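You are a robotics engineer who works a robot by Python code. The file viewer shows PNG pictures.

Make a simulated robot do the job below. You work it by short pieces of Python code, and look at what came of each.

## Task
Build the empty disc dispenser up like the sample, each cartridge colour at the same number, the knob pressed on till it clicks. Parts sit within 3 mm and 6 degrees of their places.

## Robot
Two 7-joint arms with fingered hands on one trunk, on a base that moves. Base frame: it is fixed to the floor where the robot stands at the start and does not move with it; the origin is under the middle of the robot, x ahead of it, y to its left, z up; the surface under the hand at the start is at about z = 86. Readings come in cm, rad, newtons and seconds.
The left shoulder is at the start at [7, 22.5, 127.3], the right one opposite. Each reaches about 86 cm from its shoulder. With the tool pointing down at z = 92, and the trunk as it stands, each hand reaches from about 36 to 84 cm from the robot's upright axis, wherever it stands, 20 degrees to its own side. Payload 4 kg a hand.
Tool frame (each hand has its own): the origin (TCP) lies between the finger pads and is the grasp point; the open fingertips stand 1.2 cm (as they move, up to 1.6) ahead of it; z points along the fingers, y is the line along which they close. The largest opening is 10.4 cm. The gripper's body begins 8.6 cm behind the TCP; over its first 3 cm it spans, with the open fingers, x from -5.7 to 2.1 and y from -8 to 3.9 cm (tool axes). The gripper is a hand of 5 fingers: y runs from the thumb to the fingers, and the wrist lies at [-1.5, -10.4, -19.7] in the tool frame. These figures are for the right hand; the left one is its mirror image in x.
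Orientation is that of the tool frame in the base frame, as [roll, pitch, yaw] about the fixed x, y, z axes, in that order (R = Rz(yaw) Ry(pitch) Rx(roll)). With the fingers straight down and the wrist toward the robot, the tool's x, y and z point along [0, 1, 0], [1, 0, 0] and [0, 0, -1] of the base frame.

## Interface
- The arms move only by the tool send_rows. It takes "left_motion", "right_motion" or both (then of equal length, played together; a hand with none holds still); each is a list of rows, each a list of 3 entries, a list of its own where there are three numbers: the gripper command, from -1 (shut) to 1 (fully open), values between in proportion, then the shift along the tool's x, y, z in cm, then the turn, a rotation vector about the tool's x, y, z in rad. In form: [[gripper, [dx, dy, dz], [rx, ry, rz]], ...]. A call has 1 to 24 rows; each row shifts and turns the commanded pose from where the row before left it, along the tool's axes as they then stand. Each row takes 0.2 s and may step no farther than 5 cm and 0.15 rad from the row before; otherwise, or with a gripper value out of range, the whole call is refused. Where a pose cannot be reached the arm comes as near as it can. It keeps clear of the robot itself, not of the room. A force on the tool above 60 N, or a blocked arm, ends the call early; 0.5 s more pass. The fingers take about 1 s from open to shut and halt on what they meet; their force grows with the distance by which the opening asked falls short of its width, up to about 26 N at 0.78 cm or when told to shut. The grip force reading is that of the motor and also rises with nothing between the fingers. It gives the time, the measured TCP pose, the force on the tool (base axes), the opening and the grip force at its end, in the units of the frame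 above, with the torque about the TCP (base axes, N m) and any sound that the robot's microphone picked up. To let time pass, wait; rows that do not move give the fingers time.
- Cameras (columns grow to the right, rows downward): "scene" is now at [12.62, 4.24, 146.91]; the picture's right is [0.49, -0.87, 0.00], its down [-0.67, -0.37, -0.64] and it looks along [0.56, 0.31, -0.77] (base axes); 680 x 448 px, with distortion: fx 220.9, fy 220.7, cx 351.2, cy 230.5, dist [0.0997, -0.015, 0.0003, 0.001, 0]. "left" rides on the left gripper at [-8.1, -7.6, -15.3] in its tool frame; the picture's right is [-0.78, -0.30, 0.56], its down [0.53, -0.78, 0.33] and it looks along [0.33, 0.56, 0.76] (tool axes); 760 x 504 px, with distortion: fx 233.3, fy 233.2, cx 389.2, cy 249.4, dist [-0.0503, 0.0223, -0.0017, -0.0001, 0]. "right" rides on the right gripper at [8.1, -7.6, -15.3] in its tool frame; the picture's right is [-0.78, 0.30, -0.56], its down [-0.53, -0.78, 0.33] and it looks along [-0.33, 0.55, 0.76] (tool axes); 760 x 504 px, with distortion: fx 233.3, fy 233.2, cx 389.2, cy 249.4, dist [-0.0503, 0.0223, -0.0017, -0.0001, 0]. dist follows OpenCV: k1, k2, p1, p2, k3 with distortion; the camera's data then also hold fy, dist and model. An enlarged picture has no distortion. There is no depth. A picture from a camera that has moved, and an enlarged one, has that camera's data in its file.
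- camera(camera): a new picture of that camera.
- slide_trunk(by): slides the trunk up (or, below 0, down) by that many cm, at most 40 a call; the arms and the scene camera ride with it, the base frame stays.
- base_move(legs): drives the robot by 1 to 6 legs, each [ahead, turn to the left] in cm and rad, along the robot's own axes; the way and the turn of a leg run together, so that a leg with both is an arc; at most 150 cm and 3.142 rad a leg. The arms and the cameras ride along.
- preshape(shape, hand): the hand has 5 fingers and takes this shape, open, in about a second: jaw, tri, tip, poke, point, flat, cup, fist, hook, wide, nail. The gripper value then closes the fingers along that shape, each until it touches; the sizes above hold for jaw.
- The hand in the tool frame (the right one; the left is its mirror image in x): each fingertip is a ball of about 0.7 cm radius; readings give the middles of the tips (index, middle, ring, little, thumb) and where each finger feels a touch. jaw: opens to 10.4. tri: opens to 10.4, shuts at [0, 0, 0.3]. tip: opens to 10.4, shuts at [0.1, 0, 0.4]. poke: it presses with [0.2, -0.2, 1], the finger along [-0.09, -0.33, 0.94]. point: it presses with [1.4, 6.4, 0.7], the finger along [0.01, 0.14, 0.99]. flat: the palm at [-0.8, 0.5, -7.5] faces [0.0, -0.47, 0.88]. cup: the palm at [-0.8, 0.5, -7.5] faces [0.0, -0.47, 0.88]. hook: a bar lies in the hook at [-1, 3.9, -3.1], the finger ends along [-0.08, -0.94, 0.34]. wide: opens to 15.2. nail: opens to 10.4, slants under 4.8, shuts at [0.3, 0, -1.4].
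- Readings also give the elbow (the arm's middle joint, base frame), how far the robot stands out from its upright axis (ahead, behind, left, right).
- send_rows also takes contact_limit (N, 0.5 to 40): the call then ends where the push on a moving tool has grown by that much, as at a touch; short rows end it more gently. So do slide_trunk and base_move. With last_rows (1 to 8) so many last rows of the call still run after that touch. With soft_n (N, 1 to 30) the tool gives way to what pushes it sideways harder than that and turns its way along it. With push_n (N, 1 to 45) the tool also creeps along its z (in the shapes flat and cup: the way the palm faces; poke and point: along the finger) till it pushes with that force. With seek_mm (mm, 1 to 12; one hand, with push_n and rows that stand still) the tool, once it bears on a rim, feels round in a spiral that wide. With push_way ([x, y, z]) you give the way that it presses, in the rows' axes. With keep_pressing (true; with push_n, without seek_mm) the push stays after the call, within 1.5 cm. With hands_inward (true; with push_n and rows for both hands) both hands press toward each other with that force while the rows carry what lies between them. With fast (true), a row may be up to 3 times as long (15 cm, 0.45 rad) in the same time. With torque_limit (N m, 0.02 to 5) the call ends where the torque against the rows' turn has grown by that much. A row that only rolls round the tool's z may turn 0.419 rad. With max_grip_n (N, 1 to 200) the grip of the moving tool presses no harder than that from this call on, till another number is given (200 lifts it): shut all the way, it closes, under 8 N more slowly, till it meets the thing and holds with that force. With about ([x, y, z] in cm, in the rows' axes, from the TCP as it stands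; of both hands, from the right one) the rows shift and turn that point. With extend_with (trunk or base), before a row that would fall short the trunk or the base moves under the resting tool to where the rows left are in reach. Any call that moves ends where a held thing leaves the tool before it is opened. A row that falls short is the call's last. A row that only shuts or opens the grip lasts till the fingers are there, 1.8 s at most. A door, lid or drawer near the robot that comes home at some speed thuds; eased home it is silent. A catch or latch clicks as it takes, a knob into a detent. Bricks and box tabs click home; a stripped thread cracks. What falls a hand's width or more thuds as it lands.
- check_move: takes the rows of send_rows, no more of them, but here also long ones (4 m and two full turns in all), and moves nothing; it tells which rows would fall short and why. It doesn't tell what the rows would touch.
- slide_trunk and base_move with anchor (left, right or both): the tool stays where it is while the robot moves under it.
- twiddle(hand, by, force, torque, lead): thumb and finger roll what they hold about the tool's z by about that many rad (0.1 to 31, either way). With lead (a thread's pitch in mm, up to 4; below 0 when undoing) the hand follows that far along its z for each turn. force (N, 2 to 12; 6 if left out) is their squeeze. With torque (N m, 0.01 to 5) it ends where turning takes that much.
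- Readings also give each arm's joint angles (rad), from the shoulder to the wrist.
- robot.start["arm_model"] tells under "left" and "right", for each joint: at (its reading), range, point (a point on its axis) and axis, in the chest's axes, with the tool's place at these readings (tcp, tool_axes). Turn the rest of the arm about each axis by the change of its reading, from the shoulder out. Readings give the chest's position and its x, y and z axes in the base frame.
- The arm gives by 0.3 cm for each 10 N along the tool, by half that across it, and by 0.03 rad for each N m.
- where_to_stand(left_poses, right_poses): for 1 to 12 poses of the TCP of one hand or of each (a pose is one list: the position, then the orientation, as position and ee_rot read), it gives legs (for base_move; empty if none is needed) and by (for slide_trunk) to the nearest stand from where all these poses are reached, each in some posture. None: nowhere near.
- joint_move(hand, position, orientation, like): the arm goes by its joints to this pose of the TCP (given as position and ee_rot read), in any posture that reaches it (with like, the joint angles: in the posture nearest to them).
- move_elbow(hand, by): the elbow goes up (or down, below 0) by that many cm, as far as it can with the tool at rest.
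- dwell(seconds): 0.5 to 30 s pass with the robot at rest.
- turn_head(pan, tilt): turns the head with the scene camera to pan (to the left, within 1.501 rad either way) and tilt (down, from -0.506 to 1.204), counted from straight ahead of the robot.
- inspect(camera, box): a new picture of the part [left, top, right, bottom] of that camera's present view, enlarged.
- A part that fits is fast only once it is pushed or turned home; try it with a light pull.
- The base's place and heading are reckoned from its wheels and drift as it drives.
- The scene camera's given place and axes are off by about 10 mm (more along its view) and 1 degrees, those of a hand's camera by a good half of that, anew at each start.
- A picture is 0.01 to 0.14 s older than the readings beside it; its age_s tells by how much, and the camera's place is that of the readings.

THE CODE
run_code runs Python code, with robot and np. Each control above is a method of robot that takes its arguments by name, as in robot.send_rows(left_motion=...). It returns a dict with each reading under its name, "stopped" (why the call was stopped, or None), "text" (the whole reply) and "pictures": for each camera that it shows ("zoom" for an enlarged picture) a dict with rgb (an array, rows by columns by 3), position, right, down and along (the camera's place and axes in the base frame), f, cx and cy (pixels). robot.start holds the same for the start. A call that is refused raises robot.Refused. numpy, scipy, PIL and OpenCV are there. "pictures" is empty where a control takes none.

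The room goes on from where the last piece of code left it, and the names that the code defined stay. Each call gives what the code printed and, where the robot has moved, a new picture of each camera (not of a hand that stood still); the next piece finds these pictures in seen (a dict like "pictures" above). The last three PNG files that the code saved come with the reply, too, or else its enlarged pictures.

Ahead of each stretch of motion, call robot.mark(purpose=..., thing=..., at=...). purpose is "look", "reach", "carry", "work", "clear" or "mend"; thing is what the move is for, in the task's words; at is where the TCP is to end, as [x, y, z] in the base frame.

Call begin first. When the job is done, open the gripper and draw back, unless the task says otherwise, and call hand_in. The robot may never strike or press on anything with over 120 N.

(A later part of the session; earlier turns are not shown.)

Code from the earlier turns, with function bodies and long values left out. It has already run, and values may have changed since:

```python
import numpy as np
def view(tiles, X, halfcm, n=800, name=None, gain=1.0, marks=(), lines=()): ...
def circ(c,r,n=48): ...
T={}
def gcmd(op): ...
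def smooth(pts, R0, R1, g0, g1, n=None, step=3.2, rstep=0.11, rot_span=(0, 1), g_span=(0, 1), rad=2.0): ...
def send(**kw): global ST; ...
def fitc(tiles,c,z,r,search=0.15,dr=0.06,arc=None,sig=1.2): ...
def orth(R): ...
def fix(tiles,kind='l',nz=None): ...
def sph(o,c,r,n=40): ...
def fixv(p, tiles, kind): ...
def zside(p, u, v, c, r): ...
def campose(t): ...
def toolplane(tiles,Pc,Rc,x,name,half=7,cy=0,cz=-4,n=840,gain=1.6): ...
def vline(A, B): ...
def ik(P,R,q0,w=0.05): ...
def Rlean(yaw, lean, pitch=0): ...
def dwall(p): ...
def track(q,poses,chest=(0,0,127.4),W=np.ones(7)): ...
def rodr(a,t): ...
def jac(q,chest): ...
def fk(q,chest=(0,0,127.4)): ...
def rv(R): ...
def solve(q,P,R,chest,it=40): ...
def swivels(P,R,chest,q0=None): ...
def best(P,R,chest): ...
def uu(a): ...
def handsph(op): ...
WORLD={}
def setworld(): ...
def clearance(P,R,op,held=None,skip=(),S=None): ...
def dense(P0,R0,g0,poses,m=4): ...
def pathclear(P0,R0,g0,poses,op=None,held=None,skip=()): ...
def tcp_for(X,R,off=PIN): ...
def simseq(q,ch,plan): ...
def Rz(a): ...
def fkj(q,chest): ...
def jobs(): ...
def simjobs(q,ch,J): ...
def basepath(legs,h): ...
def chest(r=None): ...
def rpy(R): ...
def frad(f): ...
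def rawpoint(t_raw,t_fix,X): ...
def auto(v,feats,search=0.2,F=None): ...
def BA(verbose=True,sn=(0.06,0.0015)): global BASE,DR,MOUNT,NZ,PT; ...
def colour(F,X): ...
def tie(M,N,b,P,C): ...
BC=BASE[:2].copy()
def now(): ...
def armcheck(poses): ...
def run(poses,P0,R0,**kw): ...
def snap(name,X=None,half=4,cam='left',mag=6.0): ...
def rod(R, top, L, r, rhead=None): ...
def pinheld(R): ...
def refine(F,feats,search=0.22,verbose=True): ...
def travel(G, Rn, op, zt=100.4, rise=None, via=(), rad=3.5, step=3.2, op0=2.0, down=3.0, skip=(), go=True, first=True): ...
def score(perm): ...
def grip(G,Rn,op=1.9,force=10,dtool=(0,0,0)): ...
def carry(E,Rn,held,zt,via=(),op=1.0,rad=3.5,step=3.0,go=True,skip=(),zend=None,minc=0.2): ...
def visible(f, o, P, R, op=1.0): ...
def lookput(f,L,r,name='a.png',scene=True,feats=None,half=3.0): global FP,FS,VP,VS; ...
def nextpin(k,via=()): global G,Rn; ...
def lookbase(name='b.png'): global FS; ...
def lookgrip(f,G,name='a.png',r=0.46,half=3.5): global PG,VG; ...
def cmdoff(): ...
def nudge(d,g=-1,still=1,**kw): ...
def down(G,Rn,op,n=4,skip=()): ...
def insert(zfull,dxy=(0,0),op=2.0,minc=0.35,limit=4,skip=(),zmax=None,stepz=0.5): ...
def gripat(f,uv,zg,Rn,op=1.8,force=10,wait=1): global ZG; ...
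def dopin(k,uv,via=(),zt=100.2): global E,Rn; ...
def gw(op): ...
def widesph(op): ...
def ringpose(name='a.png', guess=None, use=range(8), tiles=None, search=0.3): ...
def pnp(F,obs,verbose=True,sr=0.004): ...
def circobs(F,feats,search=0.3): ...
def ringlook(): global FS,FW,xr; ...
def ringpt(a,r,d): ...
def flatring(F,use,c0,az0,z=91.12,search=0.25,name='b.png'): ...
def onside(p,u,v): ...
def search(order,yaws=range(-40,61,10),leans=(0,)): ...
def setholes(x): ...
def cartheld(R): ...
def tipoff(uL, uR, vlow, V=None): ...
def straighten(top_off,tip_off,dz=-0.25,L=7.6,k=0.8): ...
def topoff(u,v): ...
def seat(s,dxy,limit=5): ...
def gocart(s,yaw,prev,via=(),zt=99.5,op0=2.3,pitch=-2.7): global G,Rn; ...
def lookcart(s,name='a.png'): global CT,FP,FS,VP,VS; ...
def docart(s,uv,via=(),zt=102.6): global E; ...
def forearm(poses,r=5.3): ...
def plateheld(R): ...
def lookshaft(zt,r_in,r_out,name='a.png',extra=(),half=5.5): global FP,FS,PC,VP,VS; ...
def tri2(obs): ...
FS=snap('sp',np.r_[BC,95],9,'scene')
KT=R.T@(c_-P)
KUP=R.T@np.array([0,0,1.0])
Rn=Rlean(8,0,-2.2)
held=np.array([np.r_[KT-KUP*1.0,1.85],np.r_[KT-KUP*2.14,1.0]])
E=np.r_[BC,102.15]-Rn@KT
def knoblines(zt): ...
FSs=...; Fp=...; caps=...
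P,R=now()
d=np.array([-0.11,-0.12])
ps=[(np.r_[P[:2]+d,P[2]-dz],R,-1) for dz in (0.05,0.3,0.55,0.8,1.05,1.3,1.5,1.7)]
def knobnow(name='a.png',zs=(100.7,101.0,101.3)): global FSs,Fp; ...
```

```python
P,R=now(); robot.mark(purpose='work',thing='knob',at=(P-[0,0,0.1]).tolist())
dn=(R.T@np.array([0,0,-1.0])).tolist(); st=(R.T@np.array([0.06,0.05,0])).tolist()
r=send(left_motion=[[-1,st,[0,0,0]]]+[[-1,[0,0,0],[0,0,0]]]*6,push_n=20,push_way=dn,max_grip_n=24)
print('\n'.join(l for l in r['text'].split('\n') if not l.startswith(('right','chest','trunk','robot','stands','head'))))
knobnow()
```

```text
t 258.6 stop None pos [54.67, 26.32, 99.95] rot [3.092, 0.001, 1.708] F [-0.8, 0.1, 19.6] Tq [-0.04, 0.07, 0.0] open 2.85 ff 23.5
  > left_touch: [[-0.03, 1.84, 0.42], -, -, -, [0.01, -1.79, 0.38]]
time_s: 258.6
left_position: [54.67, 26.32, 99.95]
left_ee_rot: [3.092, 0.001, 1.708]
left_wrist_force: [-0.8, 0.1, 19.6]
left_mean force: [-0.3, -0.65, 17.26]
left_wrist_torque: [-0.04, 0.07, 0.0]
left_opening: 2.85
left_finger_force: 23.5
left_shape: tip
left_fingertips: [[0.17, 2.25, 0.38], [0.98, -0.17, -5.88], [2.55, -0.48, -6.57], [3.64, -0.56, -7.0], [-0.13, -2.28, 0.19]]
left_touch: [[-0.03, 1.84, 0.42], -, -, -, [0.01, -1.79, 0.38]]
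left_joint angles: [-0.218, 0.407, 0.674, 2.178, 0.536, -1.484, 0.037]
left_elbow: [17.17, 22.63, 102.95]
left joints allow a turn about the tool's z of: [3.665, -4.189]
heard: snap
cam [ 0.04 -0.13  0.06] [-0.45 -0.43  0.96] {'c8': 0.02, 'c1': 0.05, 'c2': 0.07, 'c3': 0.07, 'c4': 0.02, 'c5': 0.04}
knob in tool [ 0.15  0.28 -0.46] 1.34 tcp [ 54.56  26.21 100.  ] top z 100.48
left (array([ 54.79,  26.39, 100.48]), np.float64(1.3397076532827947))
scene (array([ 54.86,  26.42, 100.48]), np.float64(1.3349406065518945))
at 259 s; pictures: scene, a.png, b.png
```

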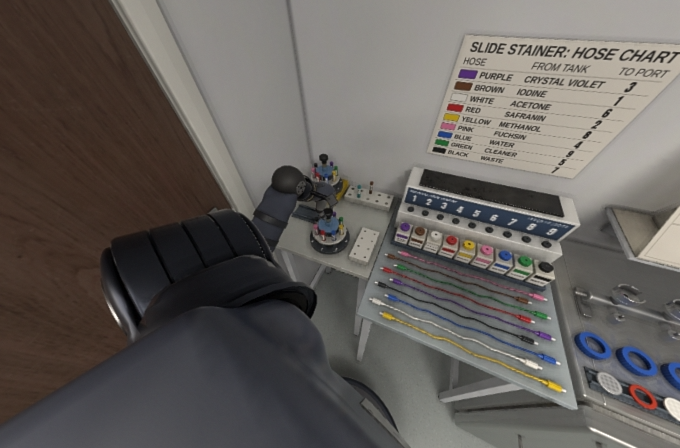

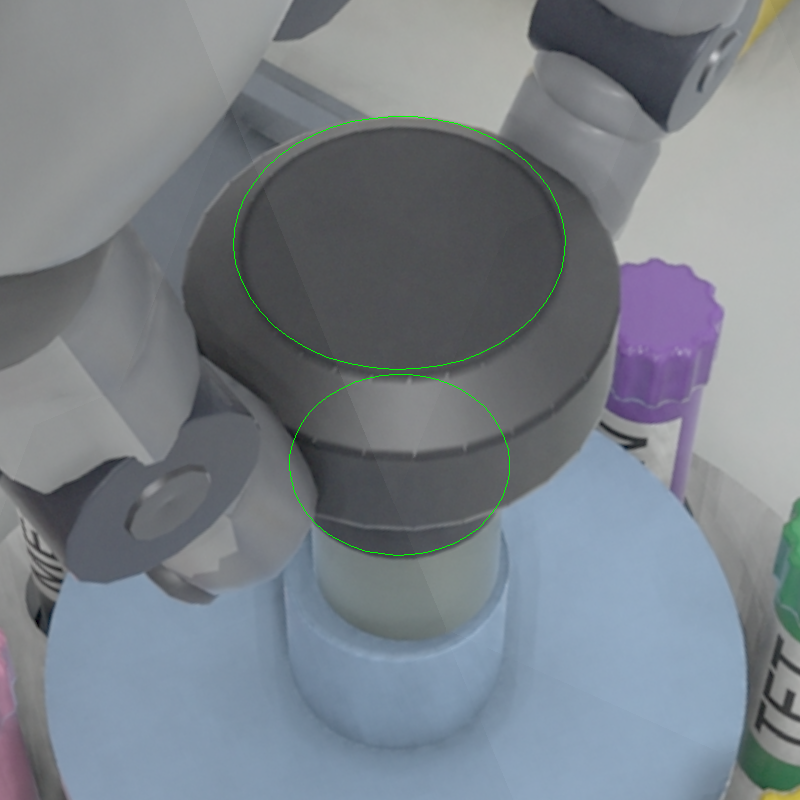

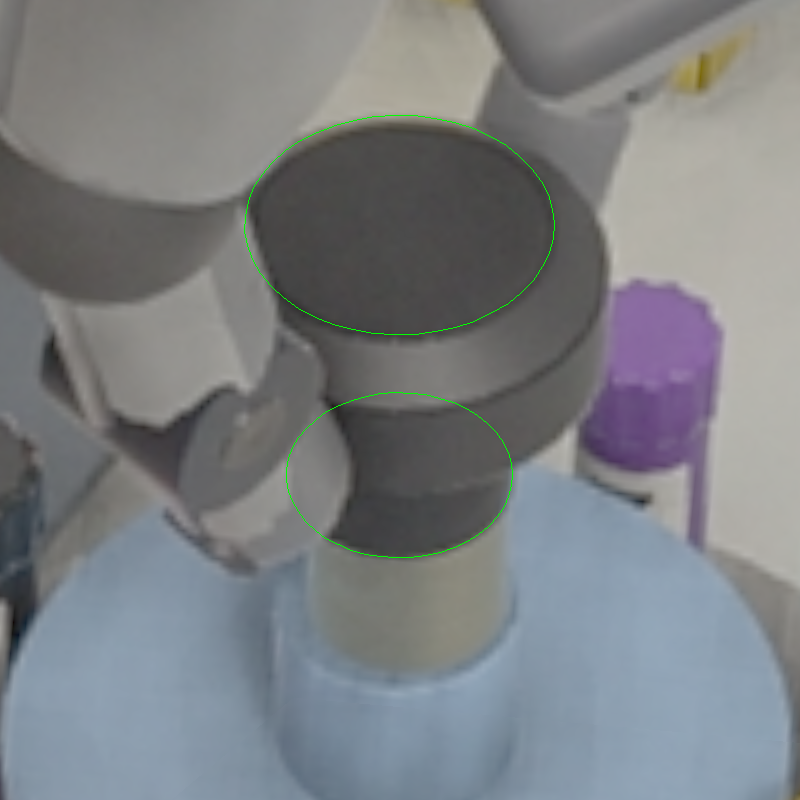

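```python
c=robot.camera(camera='left'); print(c.get('left_wrist_force'),c.get('left_position'))
P,R=now(); robot.mark(purpose='work',thing='knob',at=(P+[0,0,0.2]).tolist())
up=(R.T@np.array([0,0,1.0])).tolist()
r=send(left_motion=[[-1,[0,0,0],[0,0,0]]]*6,push_n=2.5,push_way=up)
print('\n'.join(l for l in r['text'].split('\n') if not l.startswith(('right','chest','trunk','robot','stands','head pan'))))
knobnow()
```

```text
None None
t 260.2 stop None pos [54.71, 26.44, 100.22] rot [3.104, 0.006, 1.71] F [1.0, -0.1, -5.1] Tq [0.01, 0.06, 0.0] open 2.65 ff 24.1
  > left_touch: [[0.03, 1.89, 0.4], -, -, -, [-0.09, -1.67, 0.26]]
time_s: 260.2
left_position: [54.71, 26.44, 100.22]
left_ee_rot: [3.104, 0.006, 1.71]
left_wrist_force: [1.0, -0.1, -5.1]
left_mean force: [0.26, -0.59, -1.48]
left_wrist_torque: [0.01, 0.06, 0.0]
left_opening: 2.65
left_finger_force: 24.1
left_shape: tip
left_fingertips: [[0.17, 2.25, 0.38], [0.98, -0.17, -5.88], [2.55, -0.48, -6.57], [3.64, -0.56, -7.0], [-0.1, -2.16, 0.33]]
left_touch: [[0.03, 1.89, 0.4], -, -, -, [-0.09, -1.67, 0.26]]
left_joint angles: [-0.215, 0.417, 0.677, 2.183, 0.545, -1.506, 0.044]
left_elbow: [17.33, 22.96, 102.68]
left joints allow a turn about the tool's z of: [3.665, -4.189]
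cam [ 0.08 -0.24 -0.08] [-0.9   0.5  -0.77] {'c8': 0.0, 'c1': 0.06, 'c2': 0.29, 'c3': 0.04, 'c4': 0.08, 'c5': 0.02}
knob in tool [ 0.02  0.11 -0.47] 1.322 tcp [ 54.63  26.31 100.15] top z 100.62
left (array([ 54.71,  26.32, 100.62]), np.float64(1.3215378839542171))
scene (array([ 54.78,  26.56, 100.62]), np.float64(1.3313785870075086))
at 260 s; pictures: scene, right, a.png, b.png
```

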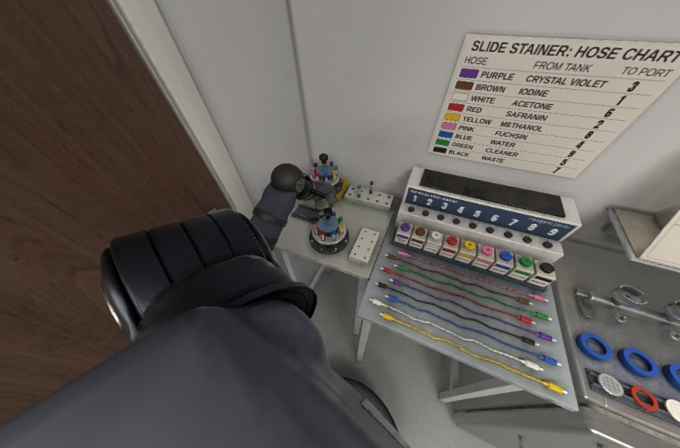

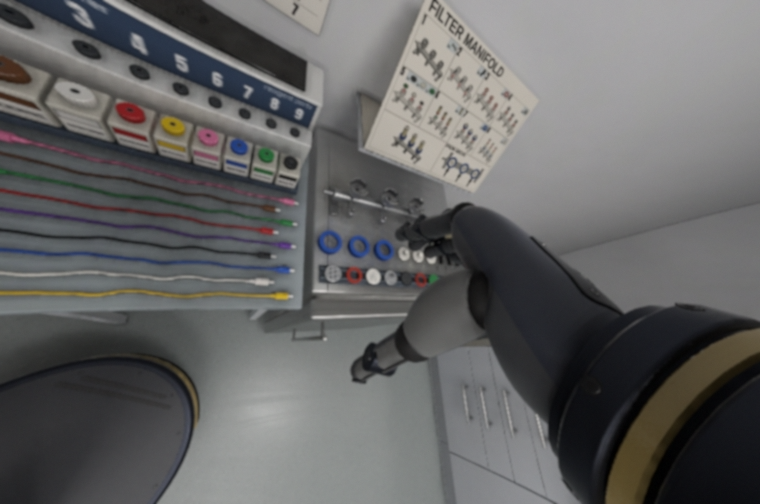

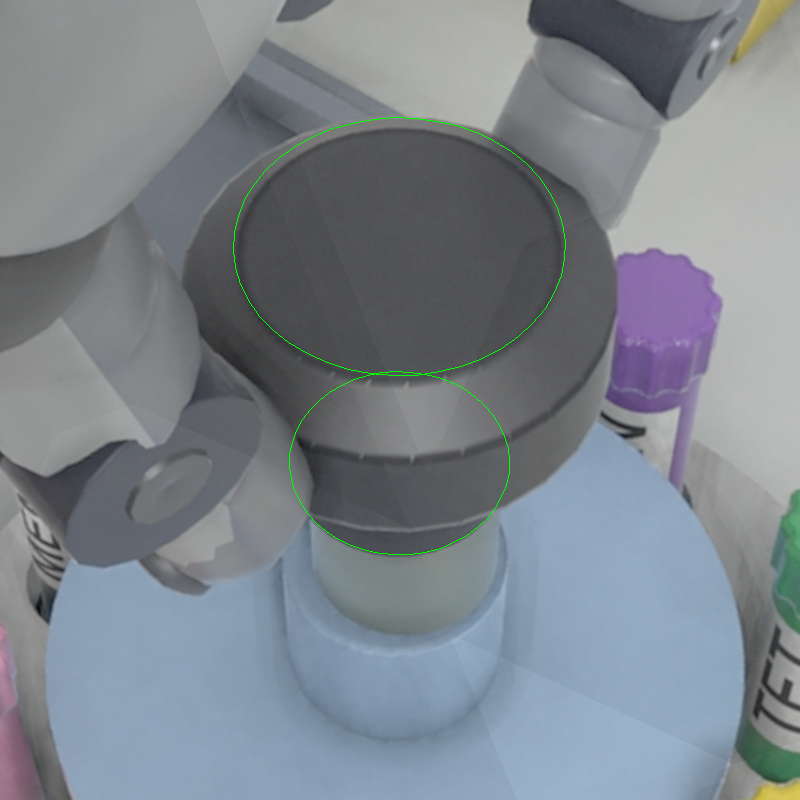

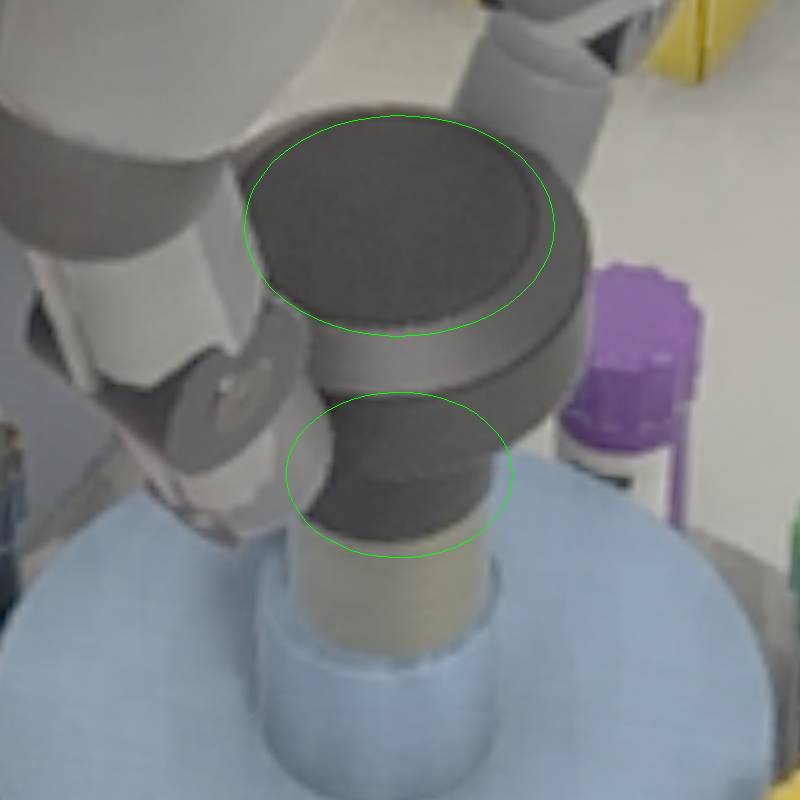

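```python
P,R=now(); Gend=np.array([45.0,26.0,110.0]); Rend=Rlean(15,0,0)
P1=P-[0,0,0.2]; g1=gcmd(5.2)
ps=[(P1,R,-1),(P1,R,-1),(P1,R,g1)]+smooth([P1,np.r_[P[:2],105.5],Gend],R,Rend,g1,1.0,rad=2.5,step=2.6,rot_span=(0.3,1),g_span=(0.25,1))
WORLD['knob']=(*BC,1.8,99.2,100.7)
print(len(ps),pathclear(P1,R,g1,ps[2:]),armcheck(ps),forearm(ps))
assert pathclear(P1,R,g1,ps[2:])[0]>0.3 and armcheck(ps)['wall']>10 and armcheck(ps)['err']<0.3
robot.mark(purpose='clear',thing='knob',at=Gend.tolist())
r=run(ps,P,R); print([l for l in r['text'].split('\n') if 'heard' in l])
FS=snap('sp',np.r_[BC,93],11,'scene'); view(FS,np.r_[BC,92.5],9,name='a.png',gain=1.5,n=900)
FS2=snap('ss',np.r_[74.37,44.48,96],11,'scene'); view(FS2,np.r_[74.37,44.48,95.4],9,name='b.png',gain=1.5,n=900)
FL=snap('lf',np.r_[BC,93],10); view(FL,np.r_[BC,92.5],9,name='c.png',gain=1.5,n=900)
```

```text
11 (0.67, 'knob', 0, (np.float64(54.6), np.float64(26.5), np.float64(100.0))) {'wall': 16.4, 'axis': 37.0, 'err': 0.59, 'lim': 0.01} (11.06, 'wall', 0, array([ 46.1,  26.1, 109.5]), array([ 17.3,  25.3, 104. ]))
Traceback (most recent call last):
  File "code138", line 6, in <module>
    assert pathclear(P1,R,g1,ps[2:])[0]>0.3 and armcheck(ps)['wall']>10 and armcheck(ps)['err']<0.3
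           ^^^^^^^^^^^^^^^^^^^^^^^^^^^^^^^^^^^^^^^^^^^^^^^^^^^^^^^^^^^^^^^^^^^^^^^^^^^^^^^^^^^^^^^^
AssertionError
at 260 s; pictures: none, as the robot has not moved
```

```python
for Ge,Re in [((48,27,109),(15,0,0)),((50,28,110),(10,0,0)),((47,27,108),(15,0,-15)),((45,26,110),(15,0,-20)),((45,26,110),(15,0,-30)),((47,29,111),(15,0,-25))]:
    Gend=np.array(Ge,float); Rend=Rlean(*Re)
    ps=[(P1,R,-1),(P1,R,-1),(P1,R,g1)]+smooth([P1,np.r_[P[:2],105.5],Gend],R,Rend,g1,1.0,rad=2.5,step=2.6,rot_span=(0.3,1),g_span=(0.25,1))
    print(Ge,Re,len(ps),pathclear(P1,R,g1,ps[2:])[:2],clearance(Gend,Rend,10.4),armcheck(ps),forearm(ps)[:2])
```

```text
(48, 27, 109) (15, 0, 0) 10 (0.67, 'knob') (7.25, 'knob', 0) {'wall': 16.2, 'axis': 37.0, 'err': 0.0, 'lim': 0.08} (10.92, 'wall')
(50, 28, 110) (10, 0, 0) 9 (0.67, 'knob') (8.28, 'knob', 0) {'wall': 15.2, 'axis': 37.0, 'err': 0.0, 'lim': 0.12} (9.9, 'wall')
(47, 27, 108) (15, 0, -15) 10 (0.67, 'knob') (7.84, 'knob', 0) {'wall': 17.5, 'axis': 32.8, 'err': 2.26, 'lim': 0.06} (10.57, 'table')
(45, 26, 110) (15, 0, -20) 11 (0.67, 'knob') (10.56, 'knob', 0) {'wall': 17.3, 'axis': 30.3, 'err': 4.03, 'lim': 0.04} (9.74, 'table')
(45, 26, 110) (15, 0, -30) 12 (0.67, 'knob') (11.57, 'knob', 0) {'wall': 17.3, 'axis': 25.4, 'err': 4.74, 'lim': 0.07} (10.35, 'table')
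(47, 29, 111) (15, 0, -25) 11 (0.67, 'knob') (12.07, 'knob', 0) {'wall': 17.3, 'axis': 31.1, 'err': 1.53, 'lim': 0.01} (10.6, 'table')
at 260 s; pictures: none, as the robot has not moved
```

```python
for Ge,Re in [((48,27,110),(15,0,8)),((46,27,111),(15,0,12)),((46,27,112),(15,0,18)),((47,28,112),(15,0,12))]:
    Gend=np.array(Ge,float); Rend=Rlean(*Re)
    ps=[(P1,R,-1),(P1,R,-1),(P1,R,g1)]+smooth([P1,np.r_[P[:2],105.5],Gend],R,Rend,g1,1.0,rad=2.5,step=2.6,rot_span=(0.3,1),g_span=(0.25,1))
    print(Ge,Re,len(ps),pathclear(P1,R,g1,ps[2:])[:2],clearance(Gend,Rend,10.4),armcheck(ps),forearm(ps)[:2])
```

```text
(48, 27, 110) (15, 0, 8) 10 (0.67, 'knob') (7.43, 'knob', 0) {'wall': 12.7, 'axis': 37.0, 'err': 0.01, 'lim': 0.0} (7.45, 'wall')
(46, 27, 111) (15, 0, 12) 11 (0.67, 'knob') (8.24, 'knob', 0) {'wall': 8.7, 'axis': 37.0, 'err': 0.01, 'lim': 0.02} (3.43, 'wall')
(46, 27, 112) (15, 0, 18) 11 (0.67, 'knob') (8.68, 'knob', 0) {'wall': 6.5, 'axis': 37.0, 'err': 0.0, 'lim': 0.01} (1.17, 'wall')
(47, 28, 112) (15, 0, 12) 11 (0.67, 'knob') (9.21, 'knob', 0) {'wall': 8.4, 'axis': 37.0, 'err': 0.0, 'lim': 0.02} (3.06, 'wall')
at 260 s; pictures: none, as the robot has not moved
```

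```python
Gend=np.array([49.5,27,110.0]); Rend=Rlean(12,0,-2)
ps=[(P1,R,-1),(P1,R,-1),(P1,R,g1)]+smooth([P1,np.r_[P[:2],105.5],Gend],R,Rend,g1,1.0,rad=2.5,step=2.3,rot_span=(0.3,1),g_span=(0.25,1))
a=armcheck(ps); print(len(ps),pathclear(P1,R,g1,ps[2:])[:2],a,forearm(ps)[:2]); assert a['wall']>10 and a['err']<0.3
robot.mark(purpose='clear',thing='knob',at=Gend.tolist())
r=run(ps,P,R); print([l for l in r['text'].split('\n') if 'heard' in l])
FS=snap('sp',np.r_[BC,93],11,'scene'); view(FS,np.r_[BC,92.5],9,name='a.png',gain=1.5,n=900)
FS2=snap('ss',np.r_[74.37,44.48,96],11,'scene'); view(FS2,np.r_[74.37,44.48,95.4],9,name='b.png',gain=1.5,n=900)
FL=snap('lf',np.r_[BC,93],10); view(FL,np.r_[BC,92.5],9,name='c.png',gain=1.5,n=900)
```

```text
10 (0.67, 'knob') {'wall': 15.9, 'axis': 37.0, 'err': 0.0, 'lim': 0.1} (10.63, 'wall')
t 263.5 stop None pos [49.49, 26.79, 110.12] rot [3.103, -0.006, 1.777] F [1.0, 0.6, 0.6] Tq [0.01, 0.02, -0.03] open 9.82 ff 0.0
   elbow [18.27, 28.17, 106.23] wall 13.8
[]
at 263 s; pictures: scene, left, a.png, b.png, c.png
```

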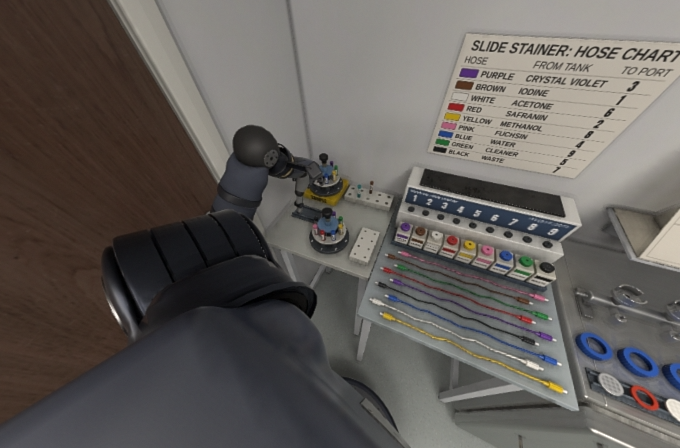

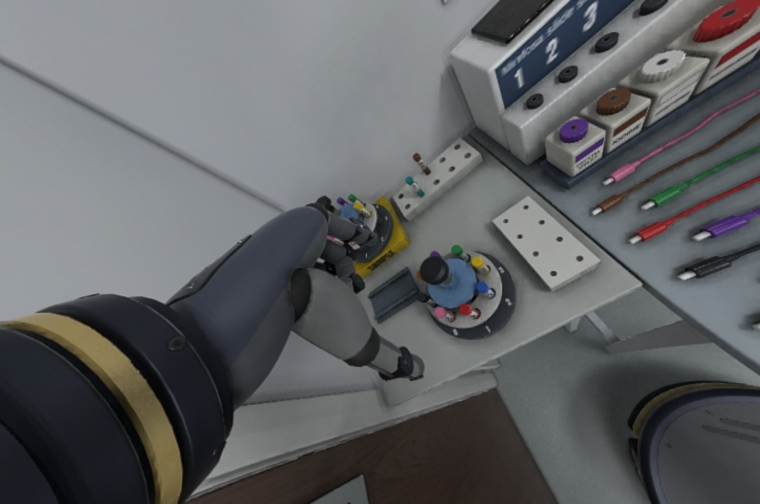

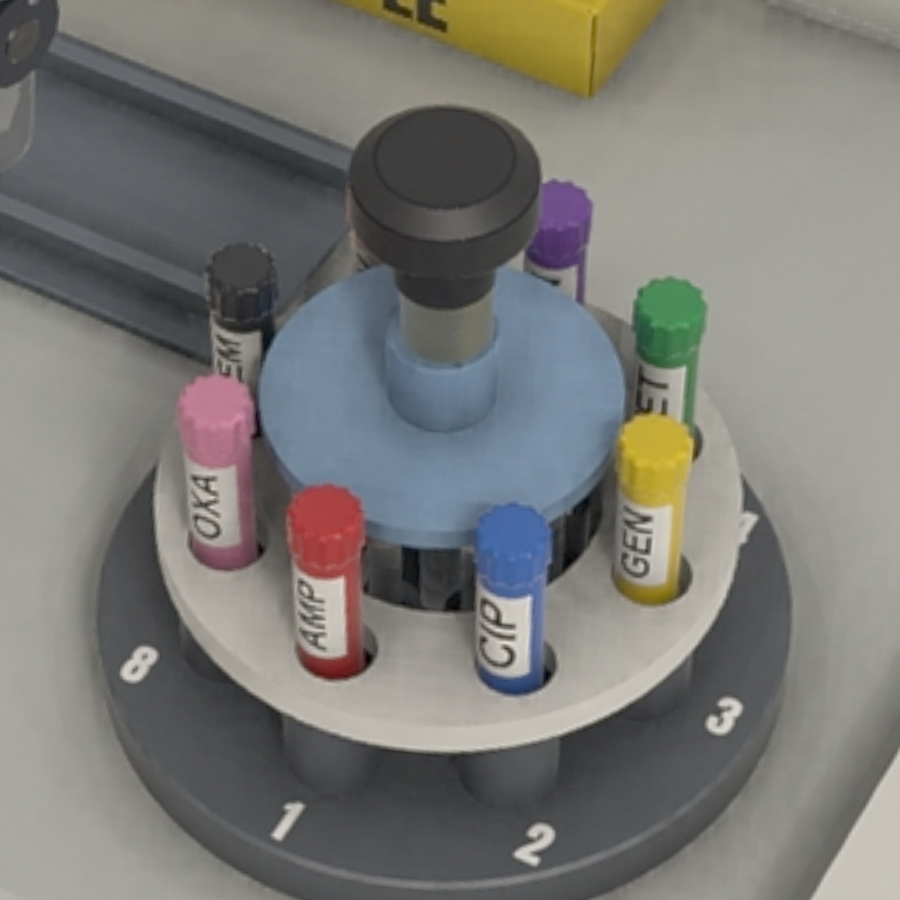

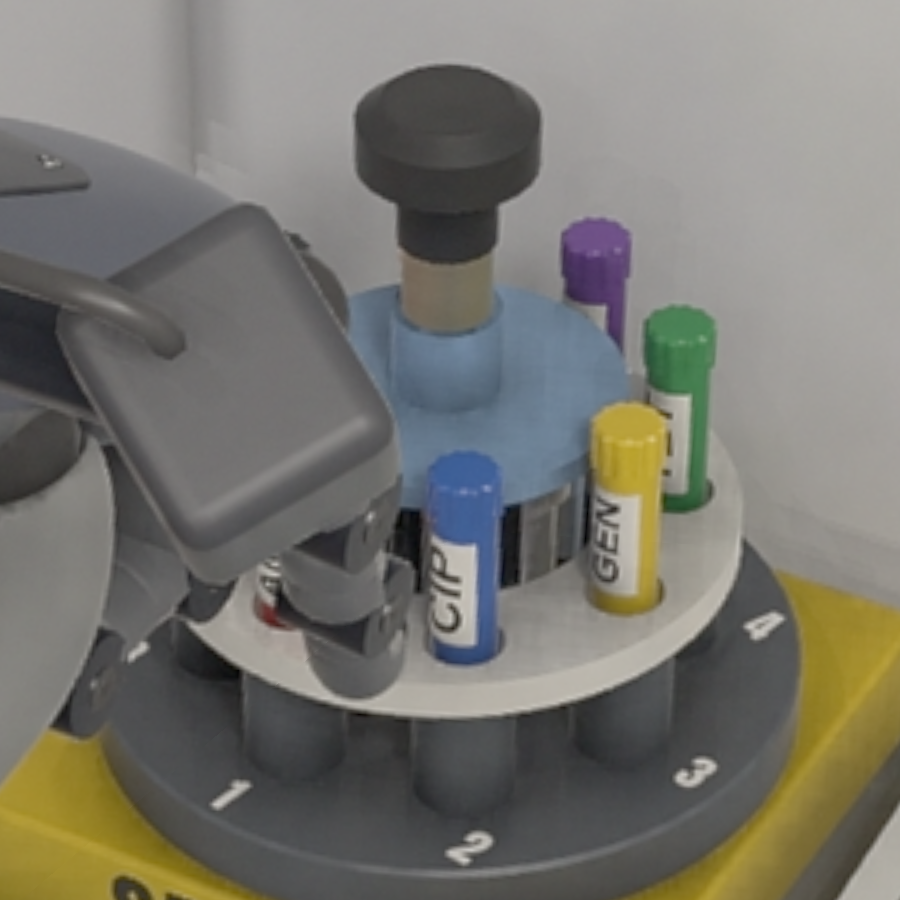

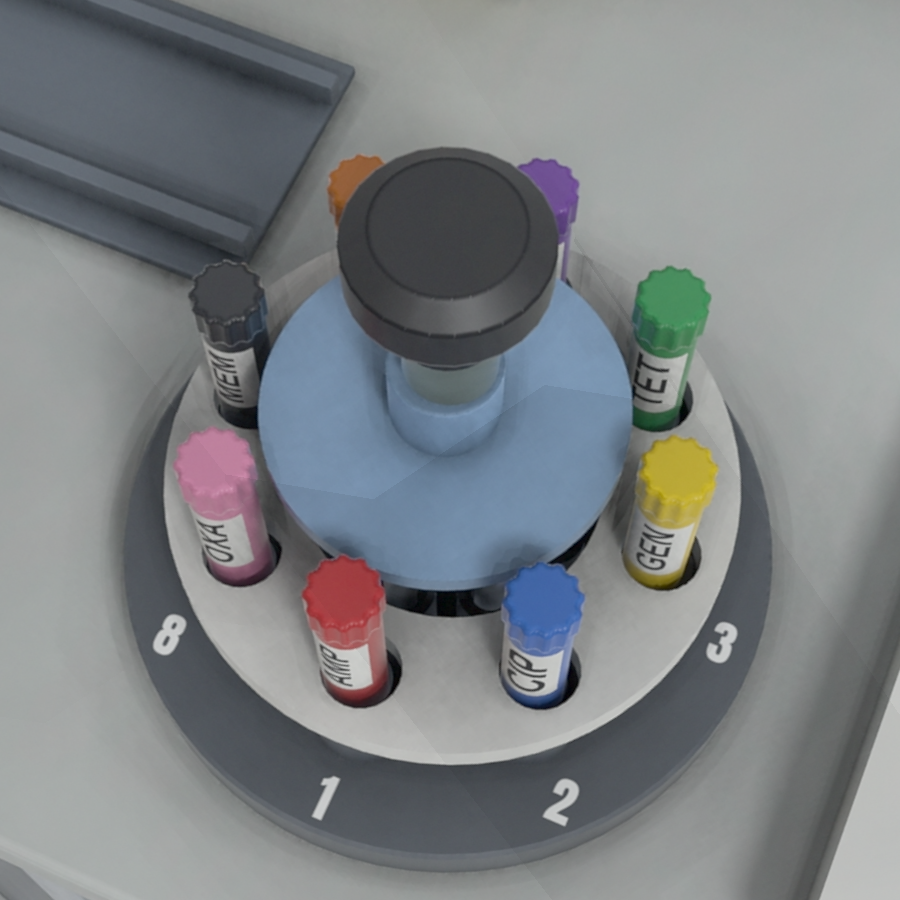

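```python
for nm,F_ in (('left',FL),('scene',FS)):
    b=fitc(F_,np.r_[BC,0],87.54,7.12,search=0.35,dr=0.08,arc=(130,330)); c0=b[0][:2]; print(nm,'base',b[0],round(b[1],2))
    for k,z,r_,arc in (('ring',91.12,5.9,(130,330)),('plate',94.1,3.58,(130,330)),('knob',100.62,1.325,None)):
        f=fitc(F_,np.r_[c0,0],z,r_,search=0.3,dr=0.05,arc=arc); print('  ',k,np.round(f[0][:2]-c0,2),round(f[1],2))
    print('   caps',{j:np.round(fitc(F_,np.r_[PT[f'o{j}'][:2]-BC+c0,0],95.25,0.66,search=0.3,dr=0)[0][:2]-(PT[f'o{j}'][:2]-BC+c0),2).tolist() for j in (1,2,3,4,5,7,8)})
```

```text
left base [54.58 26.22 87.54] 7.21
   ring [0.1 0. ] 5.92
   plate [0.15 0.21] 3.58
   knob [0.27 0.26] 1.33
   caps {1: [0.27, 0.23], 2: [0.25, 0.19], 3: [0.28, 0.27], 4: [-0.24, 0.06], 5: [0.3, 0.26], 7: [0.21, 0.27], 8: [0.29, 0.22]}
scene base [54.57 26.37 87.54] 7.21
   ring [-0.17 -0.34] 5.96
   plate [-0.07 -0.11] 3.58
   knob [0.23 0.16] 1.34
   caps {1: [0.22, 0.2], 2: [0.2, 0.04], 3: [0.22, 0.14], 4: [0.25, 0.19], 5: [0.25, 0.08], 7: [0.16, 0.17], 8: [0.23, 0.1]}
at 263 s; pictures: none, as the robot has not moved
```

```python
c0=np.array([54.83,26.45]); sh=c0-BC
L=[circ(np.r_[c0,87.54],7.15,96),circ(np.r_[c0,91.12],5.95,96),circ(np.r_[c0,94.1],3.58,96),circ(np.r_[c0,100.62],1.325)]
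for j in range(1,9):
    q=PT[f'o{j}'][:2]+sh; L+=[circ(np.r_[q,95.25],0.69)]+([circ(np.r_[q,91.12],0.8)] if j in (1,2,3,8) else [])
view(FL,np.r_[c0,92],8,name='a.png',gain=1.5,n=1100,lines=L)
d_=np.array([-0.03,0.07,0]); view(FS,np.r_[c0,92.5],9,name='b.png',gain=1.5,n=1000,lines=[l+d_ for l in L])
```

```text
at 263 s; pictures: a.png, b.png
```

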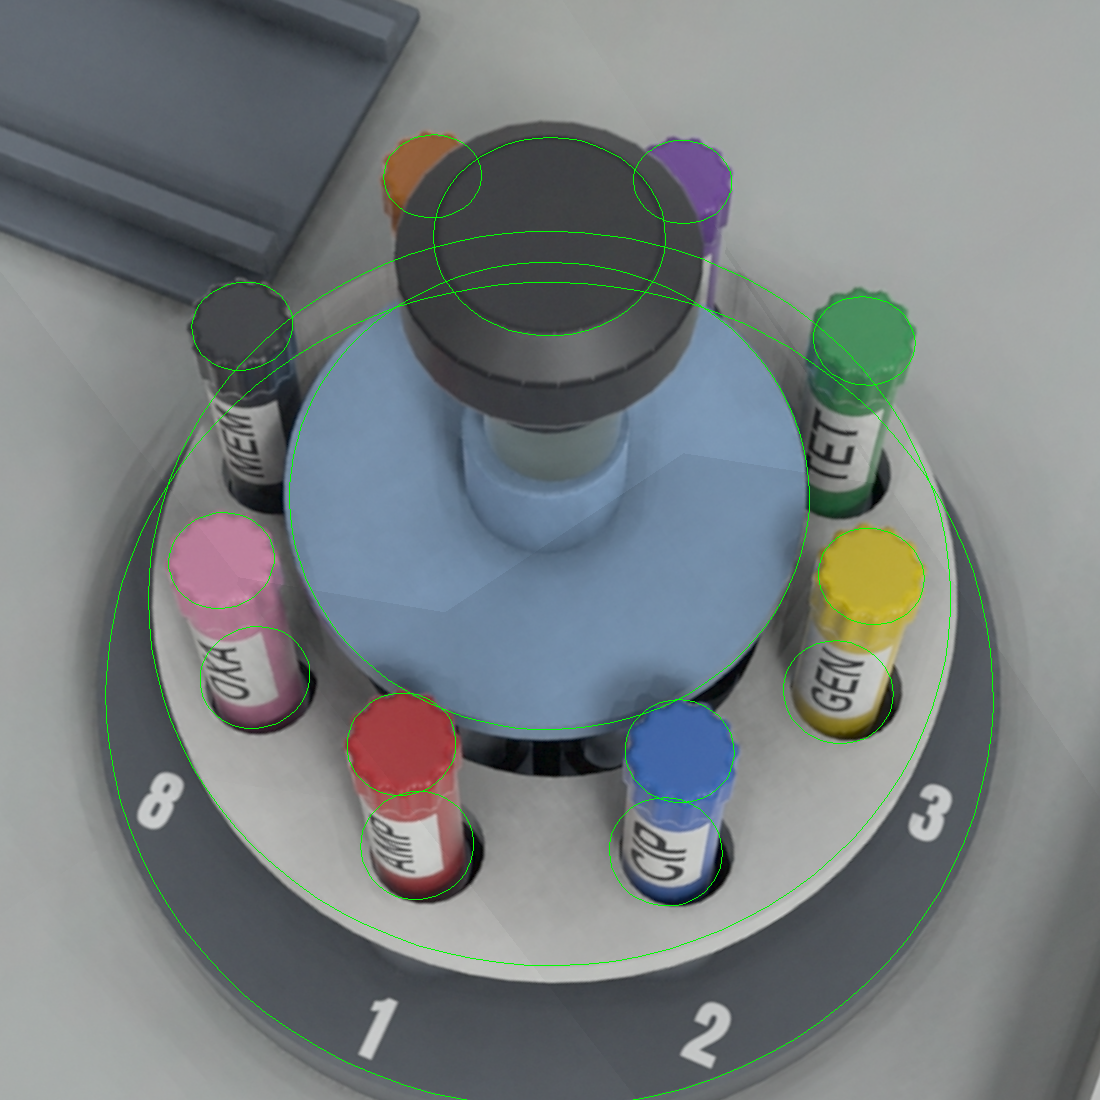

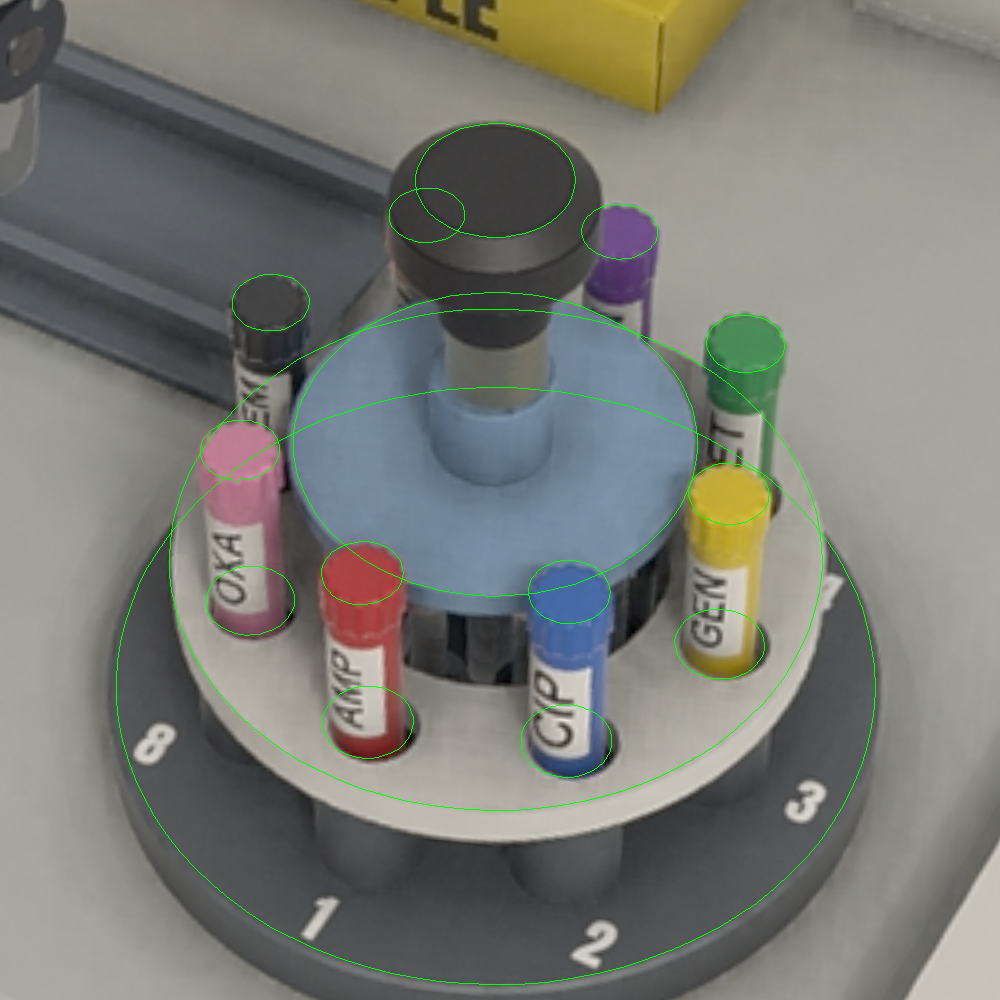

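Request:
hand_in()

```text
Handed in.
```

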